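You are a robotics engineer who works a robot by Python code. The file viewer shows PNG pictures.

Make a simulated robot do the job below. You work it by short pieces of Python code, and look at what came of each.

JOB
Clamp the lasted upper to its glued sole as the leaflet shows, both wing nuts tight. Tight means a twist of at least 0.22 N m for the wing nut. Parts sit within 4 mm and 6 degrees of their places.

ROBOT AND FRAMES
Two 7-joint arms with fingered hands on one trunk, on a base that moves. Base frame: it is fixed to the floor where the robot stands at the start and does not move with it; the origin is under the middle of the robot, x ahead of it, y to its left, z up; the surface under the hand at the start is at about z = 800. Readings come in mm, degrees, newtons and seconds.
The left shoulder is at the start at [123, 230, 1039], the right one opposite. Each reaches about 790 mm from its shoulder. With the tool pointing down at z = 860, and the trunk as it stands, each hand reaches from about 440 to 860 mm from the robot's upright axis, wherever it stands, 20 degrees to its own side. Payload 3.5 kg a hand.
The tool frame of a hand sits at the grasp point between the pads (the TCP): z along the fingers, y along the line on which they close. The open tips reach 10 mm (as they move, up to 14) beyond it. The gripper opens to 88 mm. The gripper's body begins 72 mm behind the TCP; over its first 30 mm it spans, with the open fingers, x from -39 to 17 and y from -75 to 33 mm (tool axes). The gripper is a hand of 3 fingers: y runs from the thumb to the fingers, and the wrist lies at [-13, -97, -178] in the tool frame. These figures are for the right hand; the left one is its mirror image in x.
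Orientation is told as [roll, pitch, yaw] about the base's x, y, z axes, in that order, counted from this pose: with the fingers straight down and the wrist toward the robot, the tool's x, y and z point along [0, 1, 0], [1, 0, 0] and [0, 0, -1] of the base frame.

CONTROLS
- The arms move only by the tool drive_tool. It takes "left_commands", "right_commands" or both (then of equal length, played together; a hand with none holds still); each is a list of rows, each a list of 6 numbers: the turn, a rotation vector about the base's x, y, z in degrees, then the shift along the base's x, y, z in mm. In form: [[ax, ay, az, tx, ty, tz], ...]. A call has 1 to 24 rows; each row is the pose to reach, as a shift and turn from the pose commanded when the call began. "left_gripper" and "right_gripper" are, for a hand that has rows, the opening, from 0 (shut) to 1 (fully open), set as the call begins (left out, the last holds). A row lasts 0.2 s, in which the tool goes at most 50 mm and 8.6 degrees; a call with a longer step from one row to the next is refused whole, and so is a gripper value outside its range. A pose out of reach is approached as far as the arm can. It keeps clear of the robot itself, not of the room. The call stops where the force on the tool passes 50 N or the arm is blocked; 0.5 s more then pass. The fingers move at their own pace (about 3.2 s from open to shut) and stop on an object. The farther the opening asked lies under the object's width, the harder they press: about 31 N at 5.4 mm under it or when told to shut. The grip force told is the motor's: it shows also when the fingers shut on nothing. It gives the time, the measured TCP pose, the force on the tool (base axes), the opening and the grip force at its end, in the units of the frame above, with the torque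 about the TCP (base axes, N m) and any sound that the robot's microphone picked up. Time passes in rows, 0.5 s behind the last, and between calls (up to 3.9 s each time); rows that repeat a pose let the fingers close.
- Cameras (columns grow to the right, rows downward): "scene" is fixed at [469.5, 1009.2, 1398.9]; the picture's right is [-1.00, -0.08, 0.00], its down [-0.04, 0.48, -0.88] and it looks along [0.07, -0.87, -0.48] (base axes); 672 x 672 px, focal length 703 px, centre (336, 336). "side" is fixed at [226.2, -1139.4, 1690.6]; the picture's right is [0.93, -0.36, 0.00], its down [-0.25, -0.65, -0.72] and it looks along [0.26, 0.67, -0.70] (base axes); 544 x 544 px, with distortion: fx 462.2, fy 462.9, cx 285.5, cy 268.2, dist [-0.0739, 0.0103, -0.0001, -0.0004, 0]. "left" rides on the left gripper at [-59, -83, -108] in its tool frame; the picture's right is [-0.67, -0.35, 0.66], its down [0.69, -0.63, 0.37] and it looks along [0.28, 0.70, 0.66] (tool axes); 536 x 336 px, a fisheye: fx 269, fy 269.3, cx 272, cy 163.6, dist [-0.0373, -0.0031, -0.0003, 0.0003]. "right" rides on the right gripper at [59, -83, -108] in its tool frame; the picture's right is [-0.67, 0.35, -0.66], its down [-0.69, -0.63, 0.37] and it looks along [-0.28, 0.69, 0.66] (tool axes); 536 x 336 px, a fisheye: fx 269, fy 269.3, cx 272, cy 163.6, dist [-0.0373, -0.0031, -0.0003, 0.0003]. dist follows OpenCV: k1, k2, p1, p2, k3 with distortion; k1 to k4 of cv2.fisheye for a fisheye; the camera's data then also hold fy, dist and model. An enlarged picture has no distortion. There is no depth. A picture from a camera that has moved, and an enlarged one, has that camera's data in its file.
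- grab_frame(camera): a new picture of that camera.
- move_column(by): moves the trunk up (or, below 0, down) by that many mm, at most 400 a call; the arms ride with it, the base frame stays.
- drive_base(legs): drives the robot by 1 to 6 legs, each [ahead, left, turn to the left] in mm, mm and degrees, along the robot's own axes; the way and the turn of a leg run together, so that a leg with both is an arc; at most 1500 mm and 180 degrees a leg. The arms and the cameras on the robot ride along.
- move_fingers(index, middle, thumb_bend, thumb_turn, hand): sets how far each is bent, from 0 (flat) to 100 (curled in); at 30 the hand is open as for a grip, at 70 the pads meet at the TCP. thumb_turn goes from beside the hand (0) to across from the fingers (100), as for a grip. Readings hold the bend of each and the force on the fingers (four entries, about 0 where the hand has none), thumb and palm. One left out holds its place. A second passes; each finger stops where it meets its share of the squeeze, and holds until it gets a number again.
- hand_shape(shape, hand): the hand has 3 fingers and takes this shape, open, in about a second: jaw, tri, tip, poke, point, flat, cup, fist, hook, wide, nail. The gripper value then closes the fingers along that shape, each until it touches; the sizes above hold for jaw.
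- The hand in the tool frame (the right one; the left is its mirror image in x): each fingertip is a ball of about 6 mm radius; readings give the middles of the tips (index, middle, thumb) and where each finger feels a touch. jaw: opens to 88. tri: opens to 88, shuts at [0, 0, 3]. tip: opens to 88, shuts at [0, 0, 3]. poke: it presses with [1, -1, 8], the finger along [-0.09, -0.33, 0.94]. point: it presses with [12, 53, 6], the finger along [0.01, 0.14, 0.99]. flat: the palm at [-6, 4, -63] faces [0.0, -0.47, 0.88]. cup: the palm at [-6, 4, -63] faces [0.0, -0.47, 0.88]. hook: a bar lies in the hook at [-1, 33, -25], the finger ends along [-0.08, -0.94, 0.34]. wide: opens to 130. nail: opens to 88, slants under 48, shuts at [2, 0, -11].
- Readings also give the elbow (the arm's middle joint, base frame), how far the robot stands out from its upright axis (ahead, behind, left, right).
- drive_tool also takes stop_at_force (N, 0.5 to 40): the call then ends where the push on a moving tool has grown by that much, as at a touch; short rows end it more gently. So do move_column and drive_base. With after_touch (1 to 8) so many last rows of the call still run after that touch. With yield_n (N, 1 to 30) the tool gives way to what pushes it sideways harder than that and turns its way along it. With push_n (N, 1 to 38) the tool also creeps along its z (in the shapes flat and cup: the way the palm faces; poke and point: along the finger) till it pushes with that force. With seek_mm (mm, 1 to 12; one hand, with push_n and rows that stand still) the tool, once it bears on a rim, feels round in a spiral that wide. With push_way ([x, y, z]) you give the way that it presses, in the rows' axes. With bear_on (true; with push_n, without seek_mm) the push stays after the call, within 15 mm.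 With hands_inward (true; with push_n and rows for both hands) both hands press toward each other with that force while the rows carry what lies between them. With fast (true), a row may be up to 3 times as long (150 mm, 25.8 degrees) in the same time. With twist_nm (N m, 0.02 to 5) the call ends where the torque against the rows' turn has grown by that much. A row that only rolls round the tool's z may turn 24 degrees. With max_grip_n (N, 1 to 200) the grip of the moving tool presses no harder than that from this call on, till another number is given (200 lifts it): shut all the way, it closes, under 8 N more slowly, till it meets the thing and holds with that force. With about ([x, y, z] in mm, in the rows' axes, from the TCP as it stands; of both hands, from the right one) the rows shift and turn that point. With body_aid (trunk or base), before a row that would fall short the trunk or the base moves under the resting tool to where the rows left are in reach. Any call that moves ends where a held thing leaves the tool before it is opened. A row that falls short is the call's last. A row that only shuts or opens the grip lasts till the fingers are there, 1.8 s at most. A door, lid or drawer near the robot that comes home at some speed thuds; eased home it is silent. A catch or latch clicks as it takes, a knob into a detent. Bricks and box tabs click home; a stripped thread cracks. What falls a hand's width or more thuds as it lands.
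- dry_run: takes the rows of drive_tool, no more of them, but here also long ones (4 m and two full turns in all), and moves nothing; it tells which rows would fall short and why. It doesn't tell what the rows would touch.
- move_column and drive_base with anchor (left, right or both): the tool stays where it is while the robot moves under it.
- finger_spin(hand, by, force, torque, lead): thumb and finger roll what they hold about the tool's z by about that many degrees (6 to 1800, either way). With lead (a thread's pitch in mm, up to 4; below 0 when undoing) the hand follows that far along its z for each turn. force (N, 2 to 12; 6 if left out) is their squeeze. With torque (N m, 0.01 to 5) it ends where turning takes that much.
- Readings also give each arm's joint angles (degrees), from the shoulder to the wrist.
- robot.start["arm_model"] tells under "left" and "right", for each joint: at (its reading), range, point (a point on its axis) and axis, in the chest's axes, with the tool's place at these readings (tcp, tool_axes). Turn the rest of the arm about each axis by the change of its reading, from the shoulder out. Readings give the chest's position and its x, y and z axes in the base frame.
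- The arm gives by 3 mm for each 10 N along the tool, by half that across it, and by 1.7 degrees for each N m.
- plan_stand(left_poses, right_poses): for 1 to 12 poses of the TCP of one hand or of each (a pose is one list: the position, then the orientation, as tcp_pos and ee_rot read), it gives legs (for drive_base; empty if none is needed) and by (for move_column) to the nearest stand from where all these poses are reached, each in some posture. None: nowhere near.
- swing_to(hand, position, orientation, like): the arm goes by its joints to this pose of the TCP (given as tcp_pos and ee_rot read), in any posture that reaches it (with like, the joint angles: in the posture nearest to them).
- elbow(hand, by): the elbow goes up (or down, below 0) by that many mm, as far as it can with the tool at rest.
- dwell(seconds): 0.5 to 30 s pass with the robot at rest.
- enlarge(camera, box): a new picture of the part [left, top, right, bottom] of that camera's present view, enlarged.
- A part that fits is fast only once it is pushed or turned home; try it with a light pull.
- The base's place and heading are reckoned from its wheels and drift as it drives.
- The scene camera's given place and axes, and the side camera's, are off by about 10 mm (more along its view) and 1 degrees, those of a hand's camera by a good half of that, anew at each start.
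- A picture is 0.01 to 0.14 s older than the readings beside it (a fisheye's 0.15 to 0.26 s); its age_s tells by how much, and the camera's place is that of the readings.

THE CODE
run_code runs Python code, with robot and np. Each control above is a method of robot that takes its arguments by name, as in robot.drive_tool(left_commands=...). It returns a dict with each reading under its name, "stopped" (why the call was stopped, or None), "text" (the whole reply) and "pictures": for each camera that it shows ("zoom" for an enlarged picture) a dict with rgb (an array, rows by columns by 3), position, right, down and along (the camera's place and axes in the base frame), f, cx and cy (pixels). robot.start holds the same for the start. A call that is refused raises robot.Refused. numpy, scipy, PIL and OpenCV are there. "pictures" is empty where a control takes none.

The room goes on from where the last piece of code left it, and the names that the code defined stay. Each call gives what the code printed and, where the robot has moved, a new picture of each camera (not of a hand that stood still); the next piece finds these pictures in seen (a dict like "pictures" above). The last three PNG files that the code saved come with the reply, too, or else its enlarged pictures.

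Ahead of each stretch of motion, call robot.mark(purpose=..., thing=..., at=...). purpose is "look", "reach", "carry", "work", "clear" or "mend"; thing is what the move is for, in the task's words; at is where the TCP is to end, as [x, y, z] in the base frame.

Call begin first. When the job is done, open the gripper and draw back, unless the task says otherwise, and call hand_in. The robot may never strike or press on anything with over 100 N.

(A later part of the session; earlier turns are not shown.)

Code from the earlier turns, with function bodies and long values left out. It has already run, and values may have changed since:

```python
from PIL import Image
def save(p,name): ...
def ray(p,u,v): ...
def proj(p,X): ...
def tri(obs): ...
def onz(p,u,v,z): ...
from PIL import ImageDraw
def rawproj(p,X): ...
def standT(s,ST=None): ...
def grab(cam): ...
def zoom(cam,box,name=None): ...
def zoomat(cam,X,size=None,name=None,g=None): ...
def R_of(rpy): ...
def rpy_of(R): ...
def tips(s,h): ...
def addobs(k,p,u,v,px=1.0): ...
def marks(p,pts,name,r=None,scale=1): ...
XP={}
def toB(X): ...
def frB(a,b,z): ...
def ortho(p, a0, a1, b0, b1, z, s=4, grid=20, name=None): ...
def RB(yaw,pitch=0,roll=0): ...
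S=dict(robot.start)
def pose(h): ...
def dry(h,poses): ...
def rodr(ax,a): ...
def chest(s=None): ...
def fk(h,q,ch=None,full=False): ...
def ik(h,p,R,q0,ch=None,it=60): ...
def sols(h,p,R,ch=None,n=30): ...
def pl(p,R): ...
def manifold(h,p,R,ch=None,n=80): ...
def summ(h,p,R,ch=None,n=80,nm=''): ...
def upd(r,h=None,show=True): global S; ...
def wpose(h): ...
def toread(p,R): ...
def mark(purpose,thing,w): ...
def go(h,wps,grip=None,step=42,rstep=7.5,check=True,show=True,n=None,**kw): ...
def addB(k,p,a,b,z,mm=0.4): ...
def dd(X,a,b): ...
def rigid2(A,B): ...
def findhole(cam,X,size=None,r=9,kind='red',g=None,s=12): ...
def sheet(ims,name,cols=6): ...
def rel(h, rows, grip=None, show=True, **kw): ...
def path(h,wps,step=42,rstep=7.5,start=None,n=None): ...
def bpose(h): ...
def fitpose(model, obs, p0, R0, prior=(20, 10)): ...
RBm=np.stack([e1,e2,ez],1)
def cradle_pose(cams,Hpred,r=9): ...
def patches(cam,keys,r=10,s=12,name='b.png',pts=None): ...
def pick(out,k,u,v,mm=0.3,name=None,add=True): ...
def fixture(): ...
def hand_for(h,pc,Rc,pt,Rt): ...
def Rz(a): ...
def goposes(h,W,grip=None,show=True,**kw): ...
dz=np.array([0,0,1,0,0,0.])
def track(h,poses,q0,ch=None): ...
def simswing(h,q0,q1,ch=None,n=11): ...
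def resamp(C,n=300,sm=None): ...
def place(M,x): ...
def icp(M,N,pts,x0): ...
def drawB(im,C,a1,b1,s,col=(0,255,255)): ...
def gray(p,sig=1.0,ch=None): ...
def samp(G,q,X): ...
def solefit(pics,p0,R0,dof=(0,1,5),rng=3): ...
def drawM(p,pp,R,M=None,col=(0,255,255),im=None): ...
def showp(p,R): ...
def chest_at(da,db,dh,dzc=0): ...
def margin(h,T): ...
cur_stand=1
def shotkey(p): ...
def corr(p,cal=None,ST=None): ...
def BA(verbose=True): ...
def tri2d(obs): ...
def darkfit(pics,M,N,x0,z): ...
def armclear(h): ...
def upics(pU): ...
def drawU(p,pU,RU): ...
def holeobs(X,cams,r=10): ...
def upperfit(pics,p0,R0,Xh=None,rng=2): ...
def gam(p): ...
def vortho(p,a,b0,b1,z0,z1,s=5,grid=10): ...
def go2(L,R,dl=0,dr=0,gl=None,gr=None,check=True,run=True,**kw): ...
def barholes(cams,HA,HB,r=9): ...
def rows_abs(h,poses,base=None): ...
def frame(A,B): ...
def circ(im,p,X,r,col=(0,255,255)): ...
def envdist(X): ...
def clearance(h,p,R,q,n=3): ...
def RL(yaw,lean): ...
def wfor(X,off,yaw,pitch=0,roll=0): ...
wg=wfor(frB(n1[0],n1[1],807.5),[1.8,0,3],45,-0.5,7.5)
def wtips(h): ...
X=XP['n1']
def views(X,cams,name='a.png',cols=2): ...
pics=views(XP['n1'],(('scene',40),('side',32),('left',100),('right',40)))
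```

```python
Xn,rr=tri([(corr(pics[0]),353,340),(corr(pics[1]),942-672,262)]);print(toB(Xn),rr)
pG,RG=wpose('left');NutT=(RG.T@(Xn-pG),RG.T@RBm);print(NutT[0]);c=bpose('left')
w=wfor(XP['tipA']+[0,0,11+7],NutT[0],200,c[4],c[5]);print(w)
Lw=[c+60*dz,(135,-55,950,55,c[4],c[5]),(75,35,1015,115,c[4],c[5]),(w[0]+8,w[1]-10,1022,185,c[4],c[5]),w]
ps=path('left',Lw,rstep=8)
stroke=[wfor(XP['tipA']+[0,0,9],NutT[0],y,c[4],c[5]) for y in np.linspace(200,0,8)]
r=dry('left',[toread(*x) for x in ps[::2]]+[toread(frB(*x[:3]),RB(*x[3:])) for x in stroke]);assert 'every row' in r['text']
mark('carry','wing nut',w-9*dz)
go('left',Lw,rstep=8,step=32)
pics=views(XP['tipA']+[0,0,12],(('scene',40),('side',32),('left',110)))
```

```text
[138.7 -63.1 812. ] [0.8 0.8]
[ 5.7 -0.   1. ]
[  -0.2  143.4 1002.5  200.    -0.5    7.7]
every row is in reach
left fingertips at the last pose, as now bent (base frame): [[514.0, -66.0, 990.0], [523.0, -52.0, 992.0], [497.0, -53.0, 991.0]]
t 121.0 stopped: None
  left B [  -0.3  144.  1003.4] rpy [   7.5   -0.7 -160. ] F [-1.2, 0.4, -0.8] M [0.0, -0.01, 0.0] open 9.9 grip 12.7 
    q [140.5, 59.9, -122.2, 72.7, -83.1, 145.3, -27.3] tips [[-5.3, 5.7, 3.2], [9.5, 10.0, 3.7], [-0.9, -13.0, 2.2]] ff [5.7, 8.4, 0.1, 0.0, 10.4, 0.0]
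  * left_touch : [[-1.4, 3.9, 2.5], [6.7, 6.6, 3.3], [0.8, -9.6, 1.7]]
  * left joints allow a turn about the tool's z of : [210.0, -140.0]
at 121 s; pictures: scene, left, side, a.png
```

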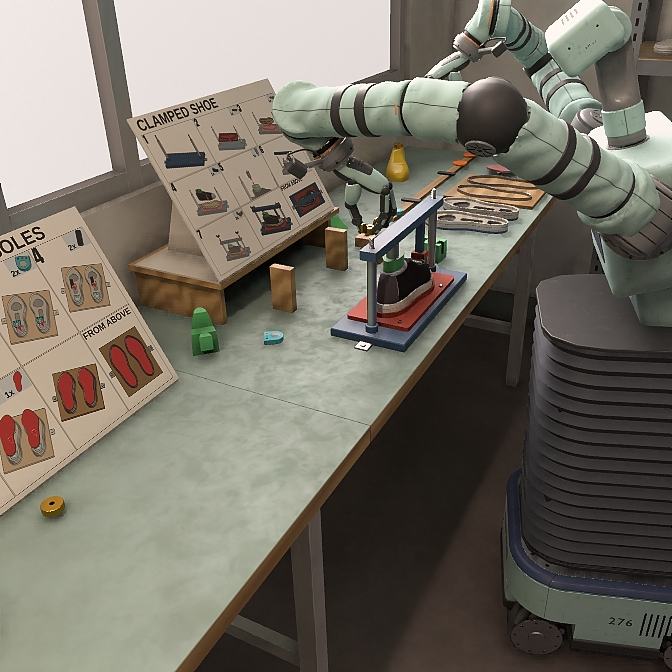

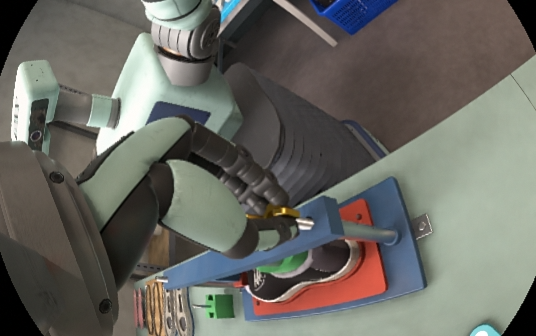

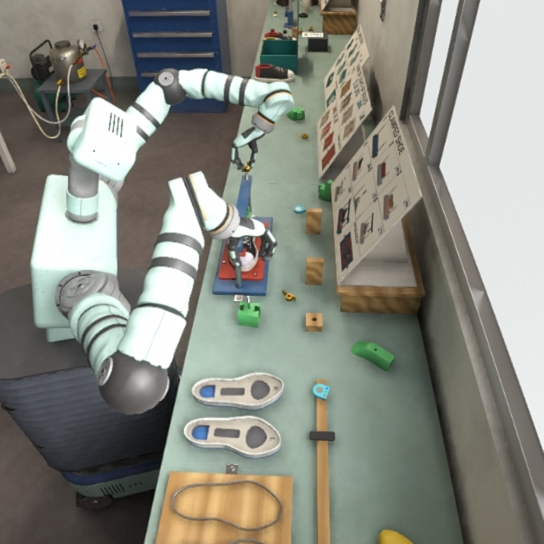

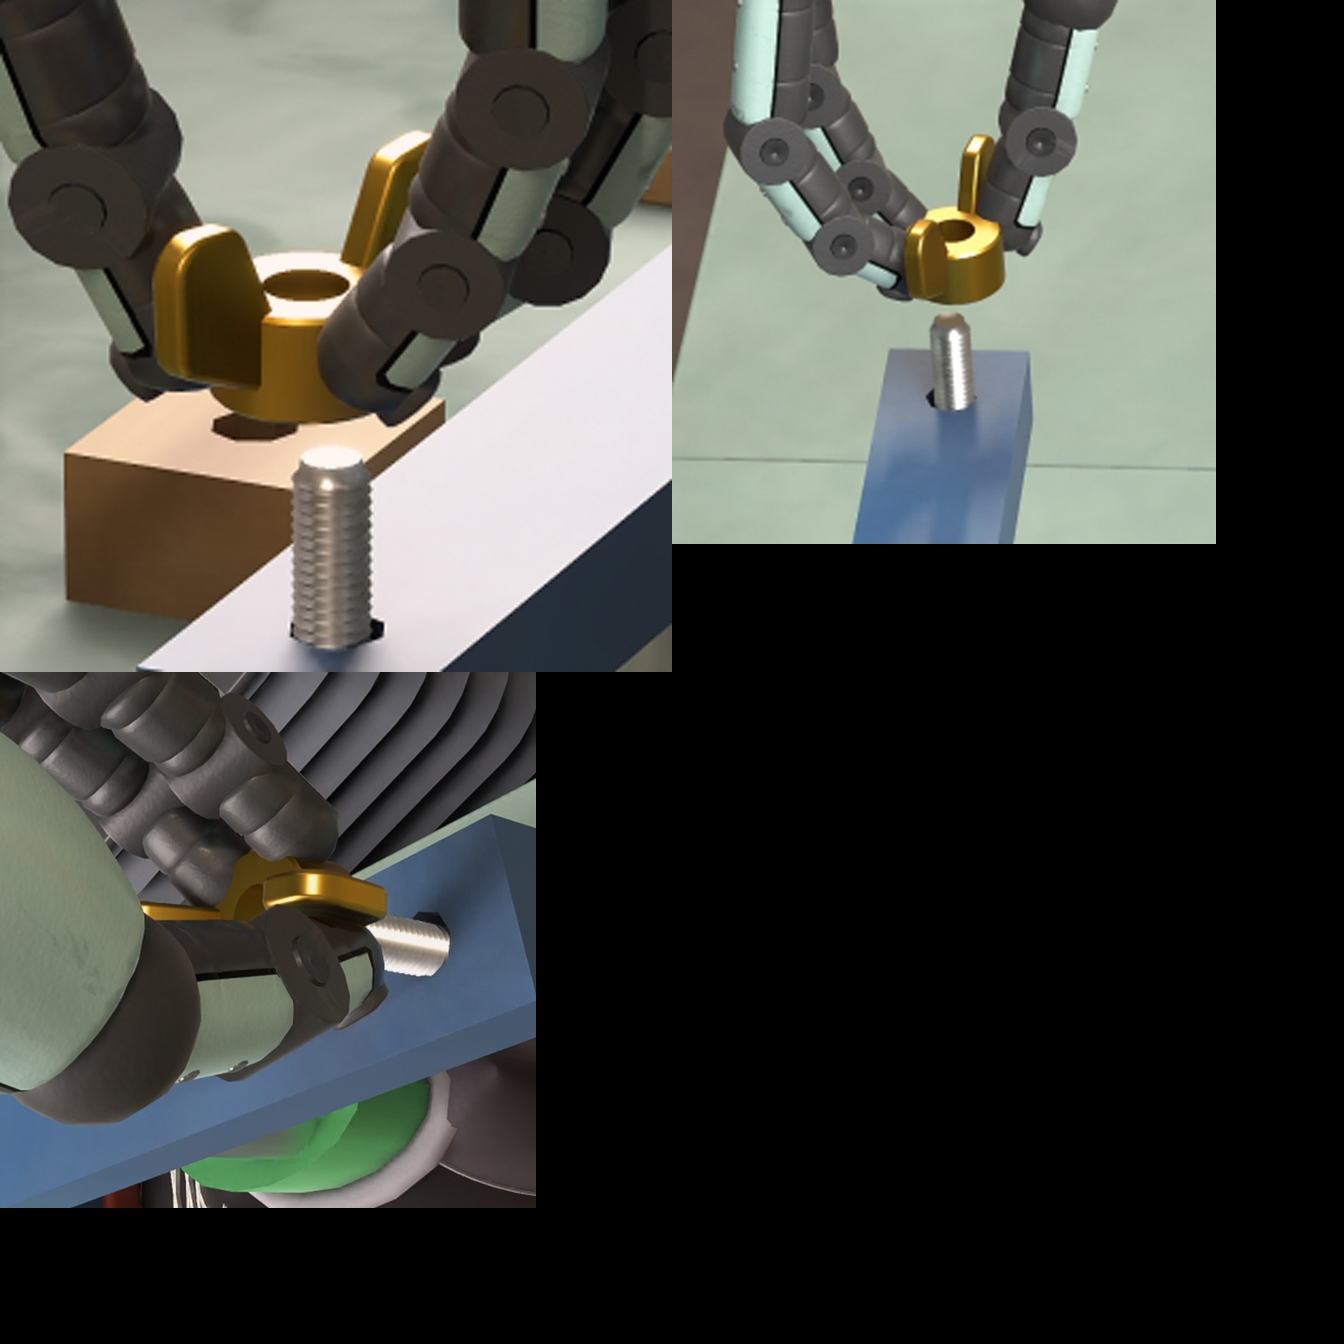

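```python
qs,qd=corr(pics[0]),corr(pics[1])
Xn,r0=tri([(qs,306,285),(qd,283,232)]);Xs,r1=tri([(qs,332,457),(qd,277,320)]);Wa,r2=tri([(qs,203,229),(qd,310,138)]);Wb,r3=tri([(qs,408,136),(qd,254,223)])
for X,r in((Xn,r0),(Xs,r1),(Wa,r2),(Wb,r3)): print(toB(X),r)
print(toB((Wa+Wb)/2)-toB(Xn),np.linalg.norm(Wa-Wb))
tt=np.linspace(0,2*np.pi,60)
def ring(r,z): return np.c_[r*np.cos(tt),r*np.sin(tt),np.full(60,z)]
def nutdraw(p,Xn,R,sc=2,half=150):
    q=corr(p);im=Image.fromarray(p['rgb']);c=proj(q,Xn);L=np.linalg.norm(Xn-q['position']);half=20*q['f']/L;sc=350/half
    im=im.transform((700,700),Image.AFFINE,(1/sc,0,c[0]-half,0,1/sc,c[1]-half),Image.BICUBIC);d=ImageDraw.Draw(im)
    for M in(ring(4.2,0),ring(9.3,-0.6),ring(9.3,-10.4)):
        for u,v in (proj(q,Xn+M@R.T)-c+half)*sc: d.ellipse([u-1,v-1,u+1,v+1],fill=(0,255,255))
    for s in(1,-1):
        M=np.array([[0,s*y,z] for y,z in((7,0),(11.5,11),(14,12.3),(18.5,12.3),(21,10),(21.3,0),(9.3,-8))])
        d.line([tuple(x) for x in (proj(q,Xn+M@R.T)-c+half)*sc],fill=(255,0,255))
    return im
_,Rn=frame(Wa,Wb);print(showp(Xn,Rn))
sheet([nutdraw(p,Xn,Rn) for p in pics[:2]],'a.png');g=zoomat('scene',Xn)
```

```text
[   3.7  140.  1002.9] [0.2 0.2]
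[  1.8 137.9 984.5] [0. 0.]
[   7.6  156.3 1013.7] [0.7 0.7]
[  -0.  125. 1014.] [0.5 0.5]
[ 0.1  0.6 10.9] 32.226193999880195
(array([   3.7,  140. , 1002.9]), array([ -0.4,   0. , -13.6]))
at 121 s; pictures: a.png
```

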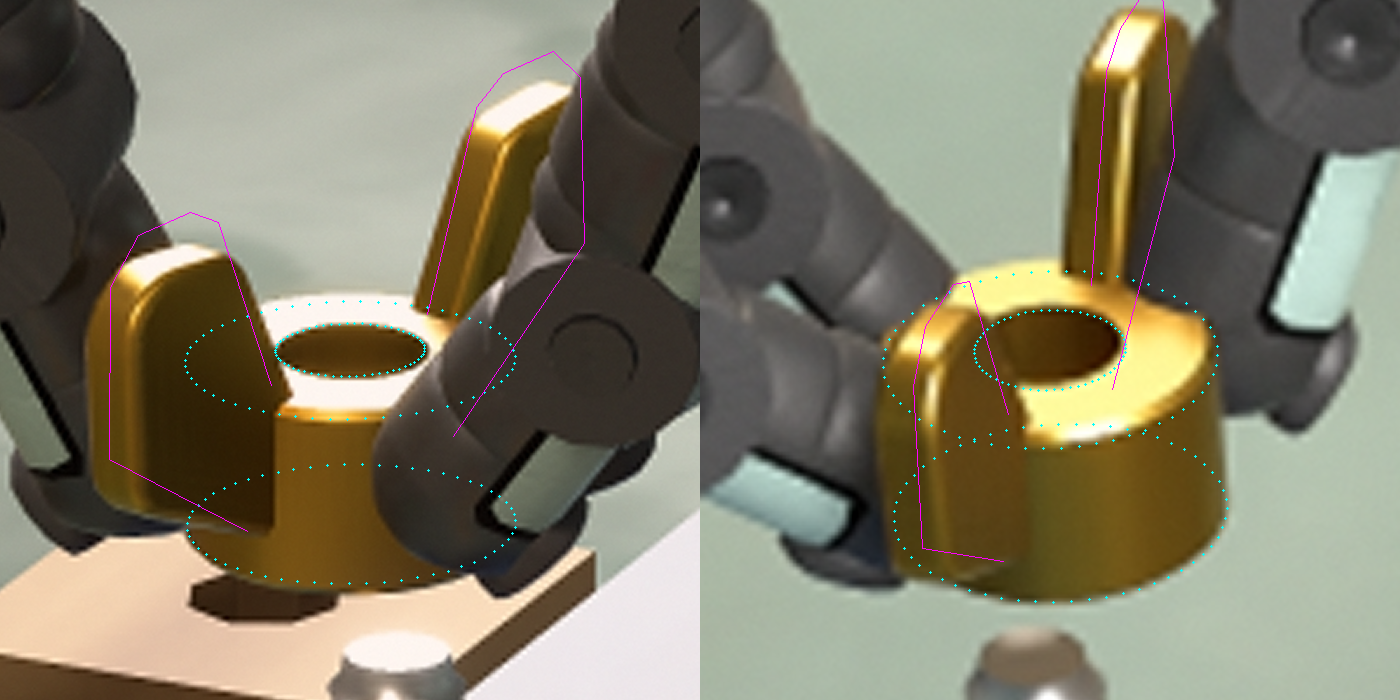

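```python
rel('left',[[0,-1.2,-1.4,-2],[0,-1.9,-2.2,-4.5],[0,-1.9,-2.2,-5]])
def nutview(Xp,R,cams=(('scene',40),('side',32)),name='a.png'):
    ps=[zoomat(c,Xp,s) for c,s in cams];sheet([nutdraw(p,Xp,R) for p in ps],name);return ps,Xp
def nutpick(v,uvs):
    ps,Xp=v;o=[]
    for i,(p,uv) in enumerate(zip(ps,uvs)):
        if uv is None: continue
        q=corr(p);c=proj(q,Xp);half=20*q['f']/np.linalg.norm(Xp-q['position']);sc=350/half
        o.append((q,(uv[0]-700*i)/sc+c[0]-half,uv[1]/sc+c[1]-half))
    X,r=tri(o);print(toB(X),r);return X
nv=nutview(XP['tipA']+[0,0,13.6],Rn)
```

```text
t 122.3 stopped: None
  left B [ -2.1 142.4 998.8] rpy [   7.5   -0.7 -160. ] F [0.0, -0.3, 0.6] M [0.0, 0.01, 0.0] open 9.9 grip 12.3 
    q [139.9, 60.6, -121.3, 74.2, -82.2, 143.4, -25.0] tips [[-5.3, 5.7, 3.2], [9.5, 10.0, 3.7], [-0.9, -13.0, 2.2]] ff [5.7, 8.4, 0.0, 0.0, 10.4, 0.0]
  * left_touch : [[-2.4, 3.8, 3.6], [6.8, 6.6, 3.6], [0.0, -10.5, 2.3]]
  * left joints allow a turn about the tool's z of : [210.0, -140.0]
at 122 s; pictures: scene, left, side, a.png
```

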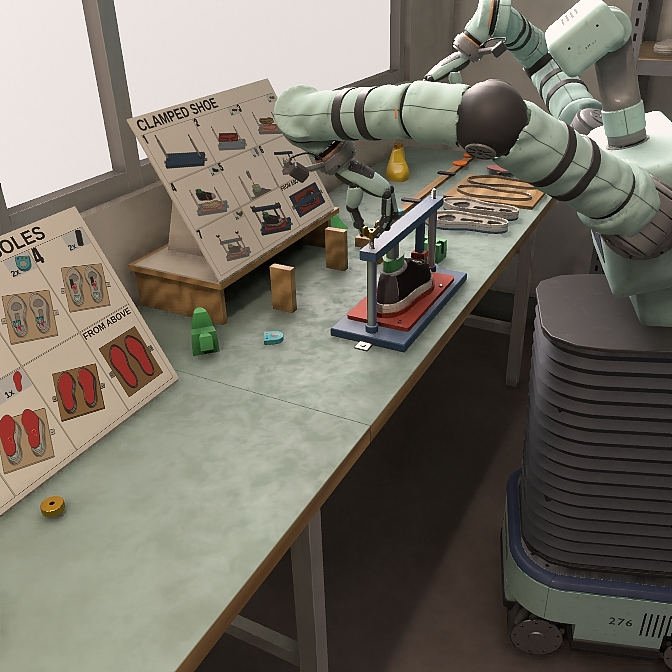

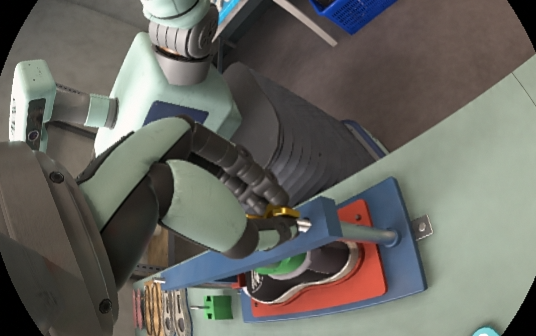

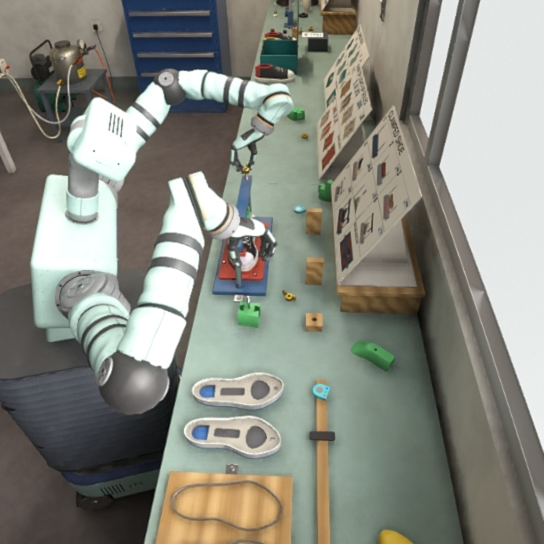

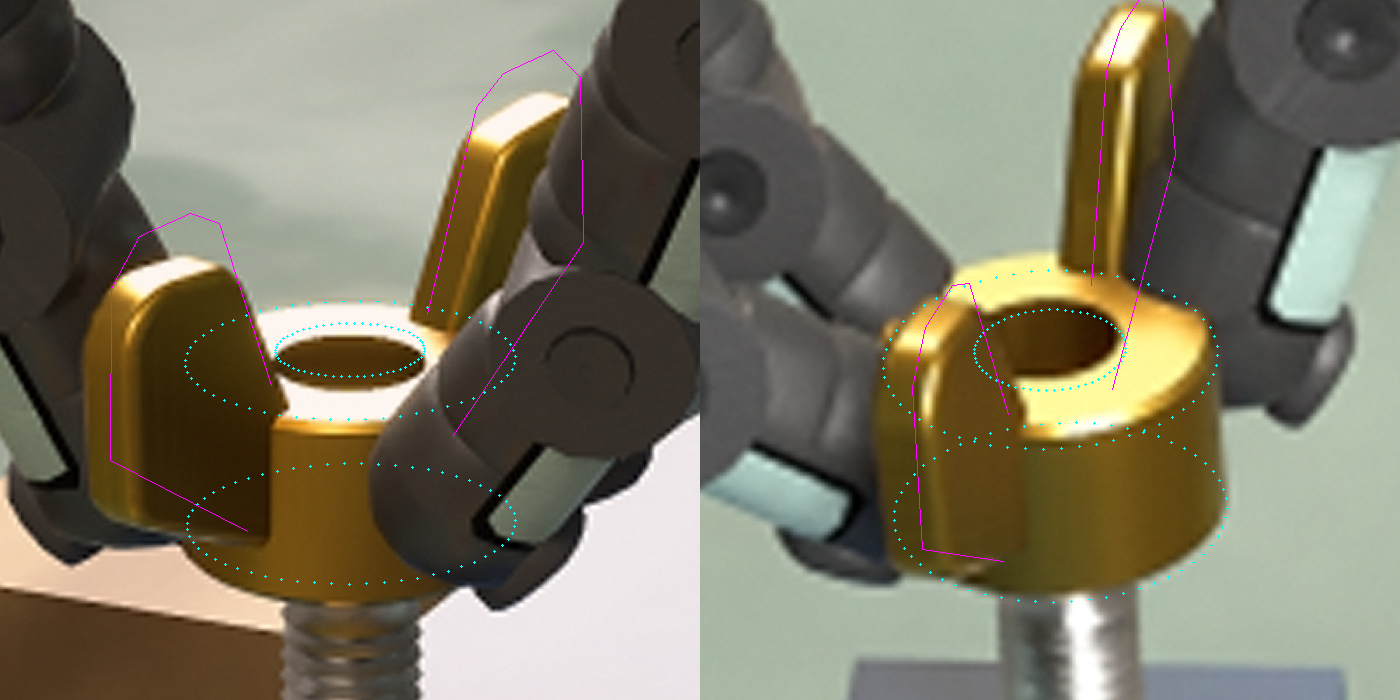

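```python
Xn=nutpick(nv,[(349,363),(1044,337)]);d=toB(Xs)-toB(Xn);print(d)
rel('left',[[0,d[0],d[1],-z] for z in(0.5,1.5,2.5,3.5,4.5,5.5,6.5,7.3,8)],stop_at_force=3)
nv=nutview(XP['tipA']+[0,0,9],Rn)
```

```text
[  1.3 139.4 997.8] [0.1 0.1]
[  0.5  -1.5 -13.3]
t 124.1 stopped: stopped in row 7 (left hand): the force on the tool changed by as much as was asked; the commanded pose now lies on the row's line, as far along as the tool got
  left B [ -2.8 139.9 994.4] rpy [   7.5   -0.7 -160. ] F [-0.3, 0.5, 2.1] M [-0.03, -0.01, 0.0] open 10.8 grip 12.2 
    q [139.5, 60.6, -120.8, 74.6, -81.8, 142.5, -24.1] tips [[-5.6, 7.0, 2.1], [10.1, 10.2, 2.9], [-0.9, -13.0, 2.2]] ff [5.1, 8.8, 0.0, 0.0, 11.0, 0.0]
  * left_touch : [[-1.9, 5.7, 2.5], [7.9, 7.3, 2.9], [-0.6, -10.0, 1.7]]
  * left joints allow a turn about the tool's z of : [210.0, -140.0]
  * stopped in row 7 (left hand) : the force on the tool changed by as much as was asked; the commanded pose now lies on the row's line, as far along as the tool got
at 124 s; pictures: scene, side, a.png
```

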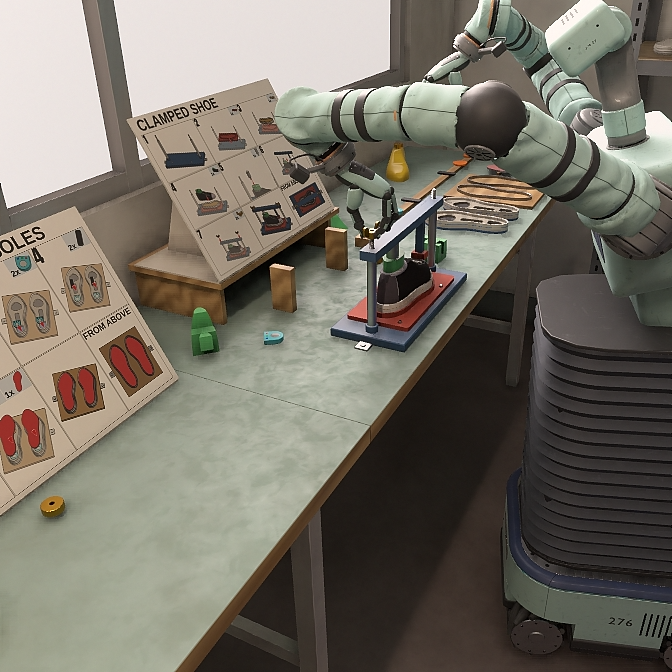

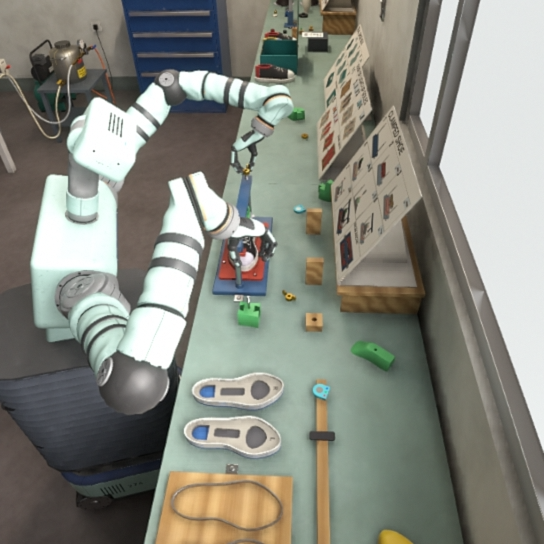

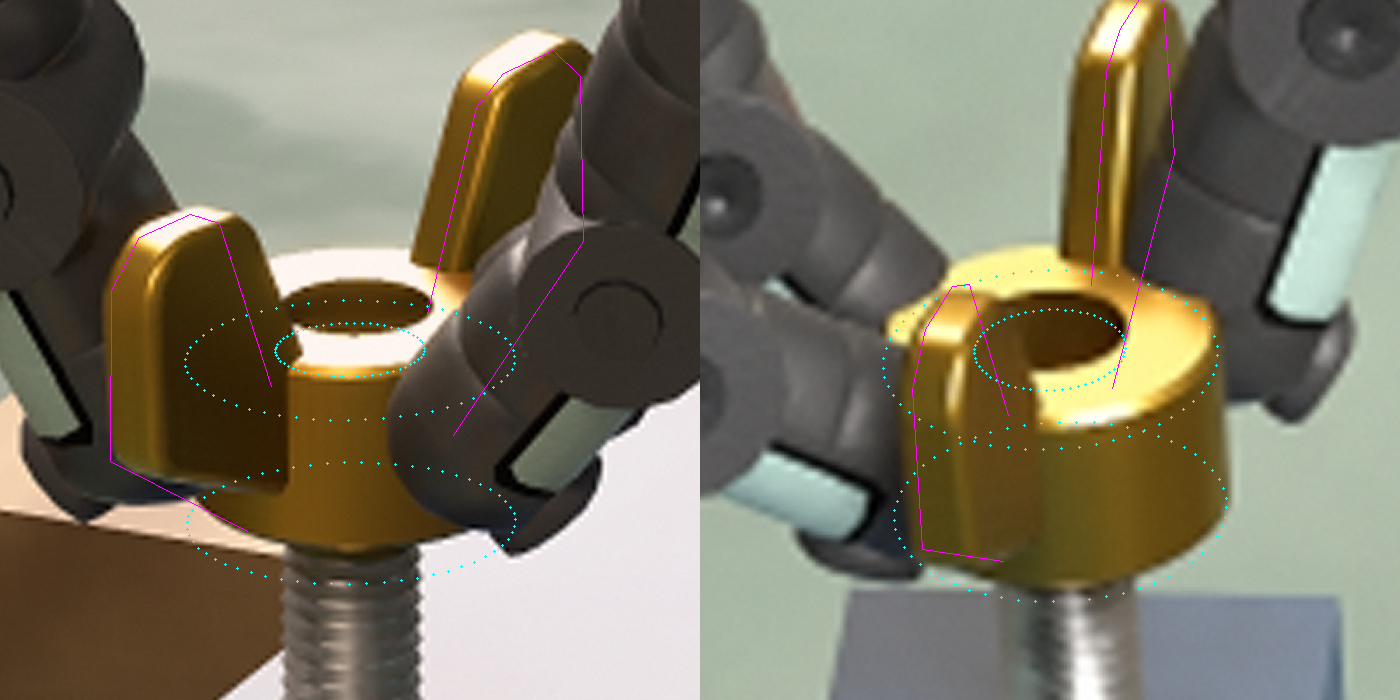

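```python
def nutdraw(p,Xn,R,sc=2,half=150):
    q=corr(p);im=Image.fromarray(p['rgb']);c=proj(q,Xn);L=np.linalg.norm(Xn-q['position']);half=25*q['f']/L;sc=350/half
    im=im.transform((700,700),Image.AFFINE,(1/sc,0,c[0]-half,0,1/sc,c[1]-half),Image.BICUBIC);d=ImageDraw.Draw(im)
    for M in(ring(4.2,0),ring(9.3,-10.4)):
        for u,v in ((proj(q,Xn+M@R.T)-c+half)*sc)[::2]: d.ellipse([u-1,v-1,u+1,v+1],fill=(0,255,255))
    return im
def nutpick(v,uvs):
    ps,Xp=v;o=[]
    for i,(p,uv) in enumerate(zip(ps,uvs)):
        if uv is None: continue
        q=corr(p);c=proj(q,Xp);half=25*q['f']/np.linalg.norm(Xp-q['position']);sc=350/half
        o.append((q,(uv[0]-700*i)/sc+c[0]-half,uv[1]/sc+c[1]-half))
    X,r=tri(o);print(toB(X),r);return X
Xn=nutpick(nv,[(350+6*.8,350-44*.8),(1050-3*.8,350-20*.8)])
nv=nutview(XP['tipA']+[0,0,11],Rn)
```

```text
[  2.  136.6 995.5] [0.1 0.1]
at 124 s; pictures: a.png
```

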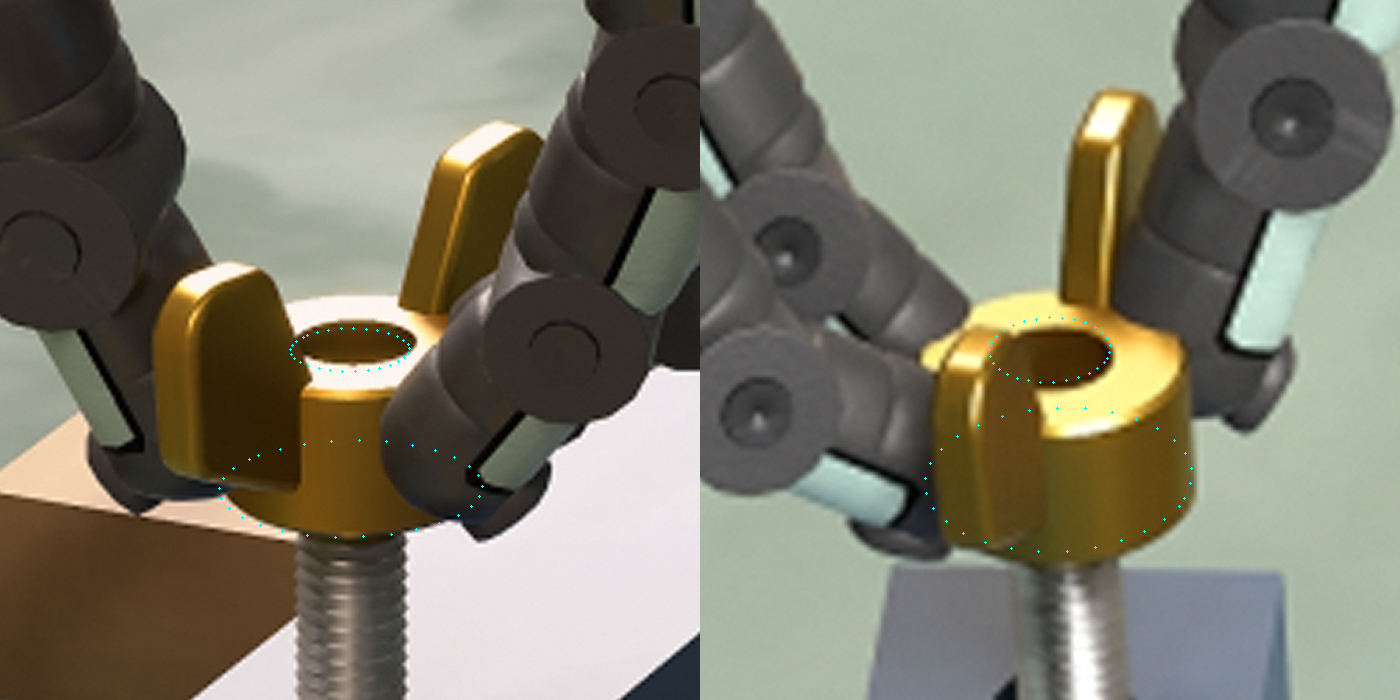

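```python
mark('work','wing nut',bpose('left')-2*dz)
rel('left',[[0,0,0.6,0.5],[0,0,1.2,0.5]]+[[0,0,1.2,-z] for z in(0,0.8,1.6,2.4,3,3.6)],stop_at_force=2.5)
nv=nutview(XP['tipA']+[0,0,9],Rn)
```

```text
t 126.0 stopped: None
  left B [ -2.1 142.4 990.5] rpy [   7.5   -0.7 -160. ] F [-1.4, -0.2, -0.1] M [0.01, 0.02, 0.0] open 10.8 grip 12.0 
    q [139.0, 60.5, -120.8, 74.3, -81.8, 142.2, -24.3] tips [[-5.6, 7.0, 2.1], [10.1, 10.2, 2.9], [-0.9, -13.0, 2.2]] ff [5.2, 10.1, 0.1, 0.0, 10.8, 0.0]
  * left_touch : [[-2.4, 4.9, 3.2], [8.0, 7.6, 3.3], [1.0, -10.5, 2.7]]
  * left joints allow a turn about the tool's z of : [210.0, -140.0]
at 126 s; pictures: scene, left, side, a.png
```

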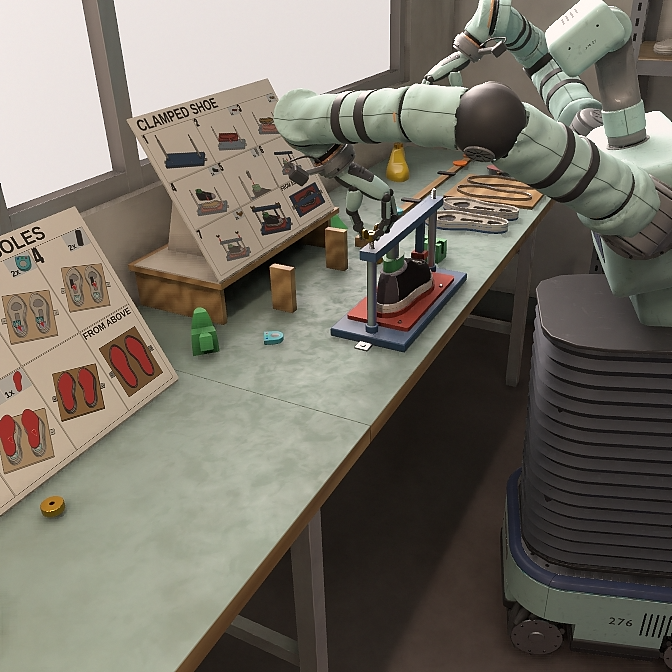

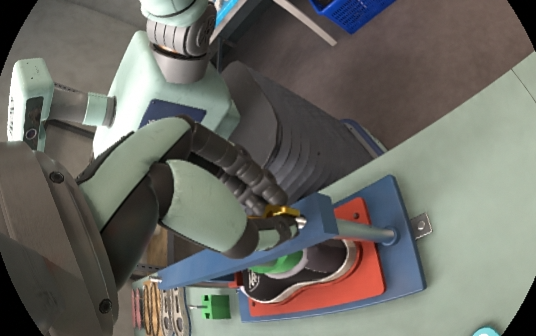

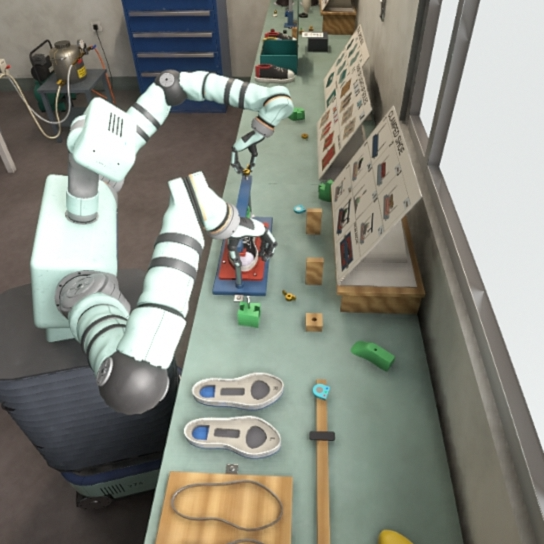

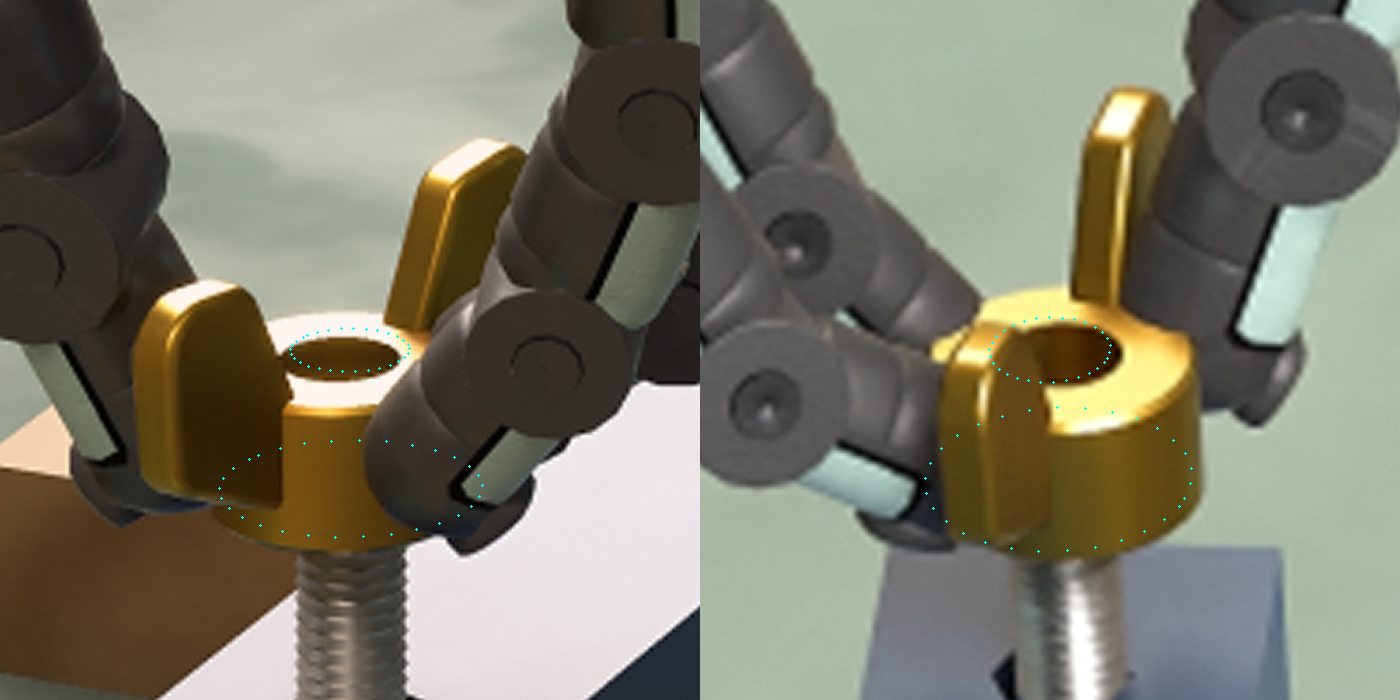

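```python
Xn=nutpick(nv,[(341,358),(1061,352)])
def turn(h,angs,off,**kw):
    R=pose(h)[1];ab=[float(x) for x in R@np.array(off,float)]
    return upd(robot.drive_tool(**{h+'_commands':[[0,0,float(a),0,0,0] for a in angs]},about=ab,**kw),h)
angs=-np.cumsum([0,1,3,6]+[8.3]*10+[6,3])
r=turn('left',angs,[4.8,-1.4,2],push_n=2.5,push_way=[0,0,-1],yield_n=2)
nv=nutview(XP['tipA']+[0,0,8],Rn)
```

```text
[  2.4 138.4 992.9] [0.1 0.1]
t 129.5 stopped: None
  left B [  4.4 139.  982.2] rpy [ 7.6 -0.7 98.2] F [0.3, -1.1, 1.1] M [0.01, 0.01, 0.05] open 10.3 grip 12.0 
    q [153.5, 54.3, -127.1, 100.0, -110.2, 121.6, -90.4] tips [[-5.0, 7.0, 3.0], [10.1, 10.2, 2.9], [-0.9, -13.0, 2.2]] ff [3.8, 9.6, 0.0, 0.1, 12.1, 0.0]
  * left_touch : [[-2.1, 3.4, 3.3], [7.7, 6.8, 2.8], [1.5, -10.1, 1.5]]
  * left joints allow a turn about the tool's z of : [100.0, -240.0]
at 130 s; pictures: scene, left, side, a.png
```

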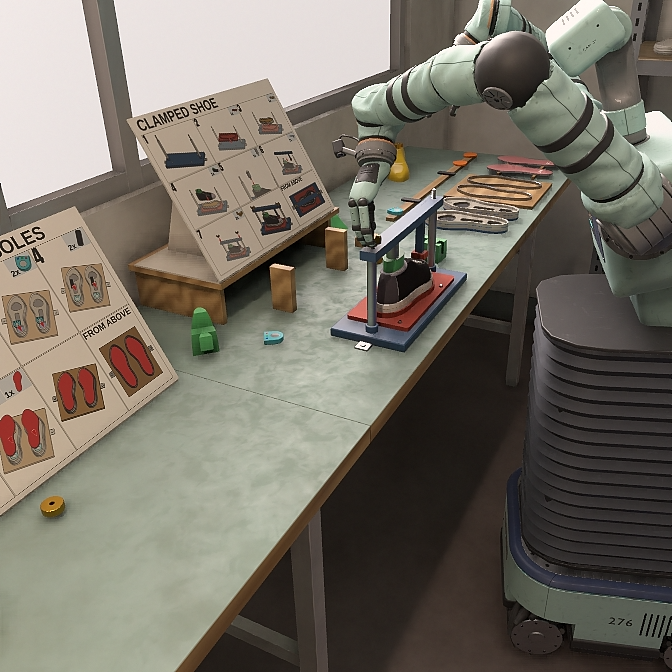

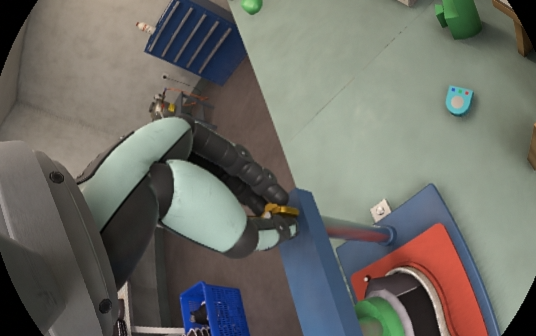

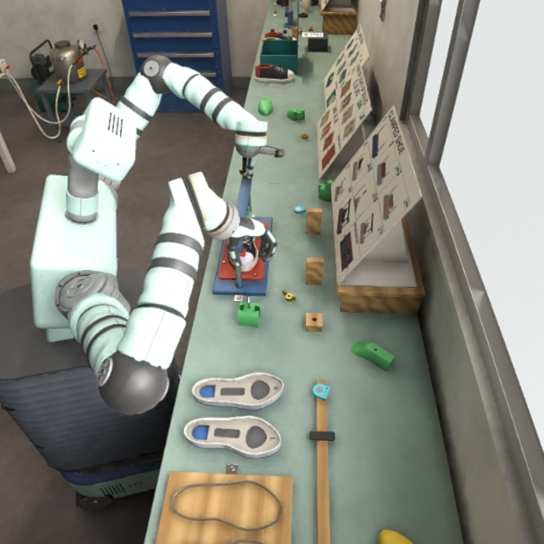

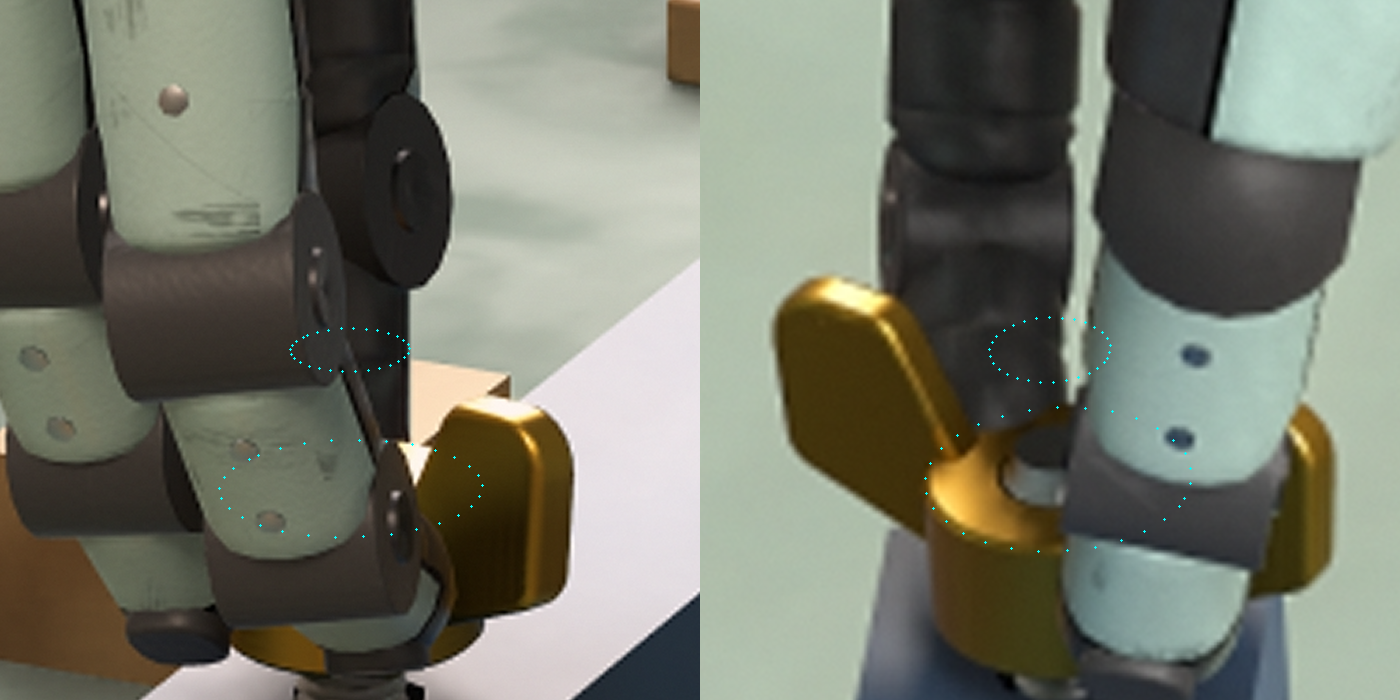

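```python
nv=nutview(XP['tipA']+[0,0,-2],Rn,name='b.png')
angs=-np.cumsum([3,6]+[8.3]*9+[6,3,0.3])
r=turn('left',angs,[4.4,-1.4,2],push_n=2.5,push_way=[0,0,-1],yield_n=2,twist_nm=0.15)
print(r['text'][-400:])
nv=nutview(XP['tipA']+[0,0,-2],Rn)
```

```text
t 132.7 stopped: None
  left B [  2.4 133.  981.4] rpy [ 7.7 -0.7  5. ] F [-2.5, -0.7, 2.2] M [0.01, 0.04, 0.05] open 10.2 grip 12.5 
    q [153.7, 86.4, -119.5, 126.6, -116.1, 71.0, -143.0] tips [[-4.9, 6.2, 3.2], [10.1, 10.2, 2.9], [-0.9, -13.0, 2.2]] ff [4.1, 9.0, 0.0, 0.1, 13.2, 0.1]
  * left_touch : [[-1.7, 4.2, 3.1], [7.7, 6.7, 3.0], [0.8, -9.6, 2.6]]
  * left joints allow a turn about the tool's z of : [20.0, -330.0]
8.8, -60.8, 126.6, 136.9, -104.2, 81.9]
right_elbow: [144.6, -746.2, 1154.1]
left joints allow a turn about the tool's z of: [20.0, -330.0]
trunk travel left (down, up): [-112.0, 342.0]
robot x, y, heading: [-19.6, -232.2, -5.1]
stands out: [559.0, 240.0, 530.0, 563.0]
chest position: [44.0, -236.9, 1023.9]
chest axes: [[0.9485, -0.085, -0.3052], [0.0894, 0.996, 0.0007], [0.3039, -0.0279, 0.9523]]
at 133 s; pictures: scene, left, side, b.png, a.png
```

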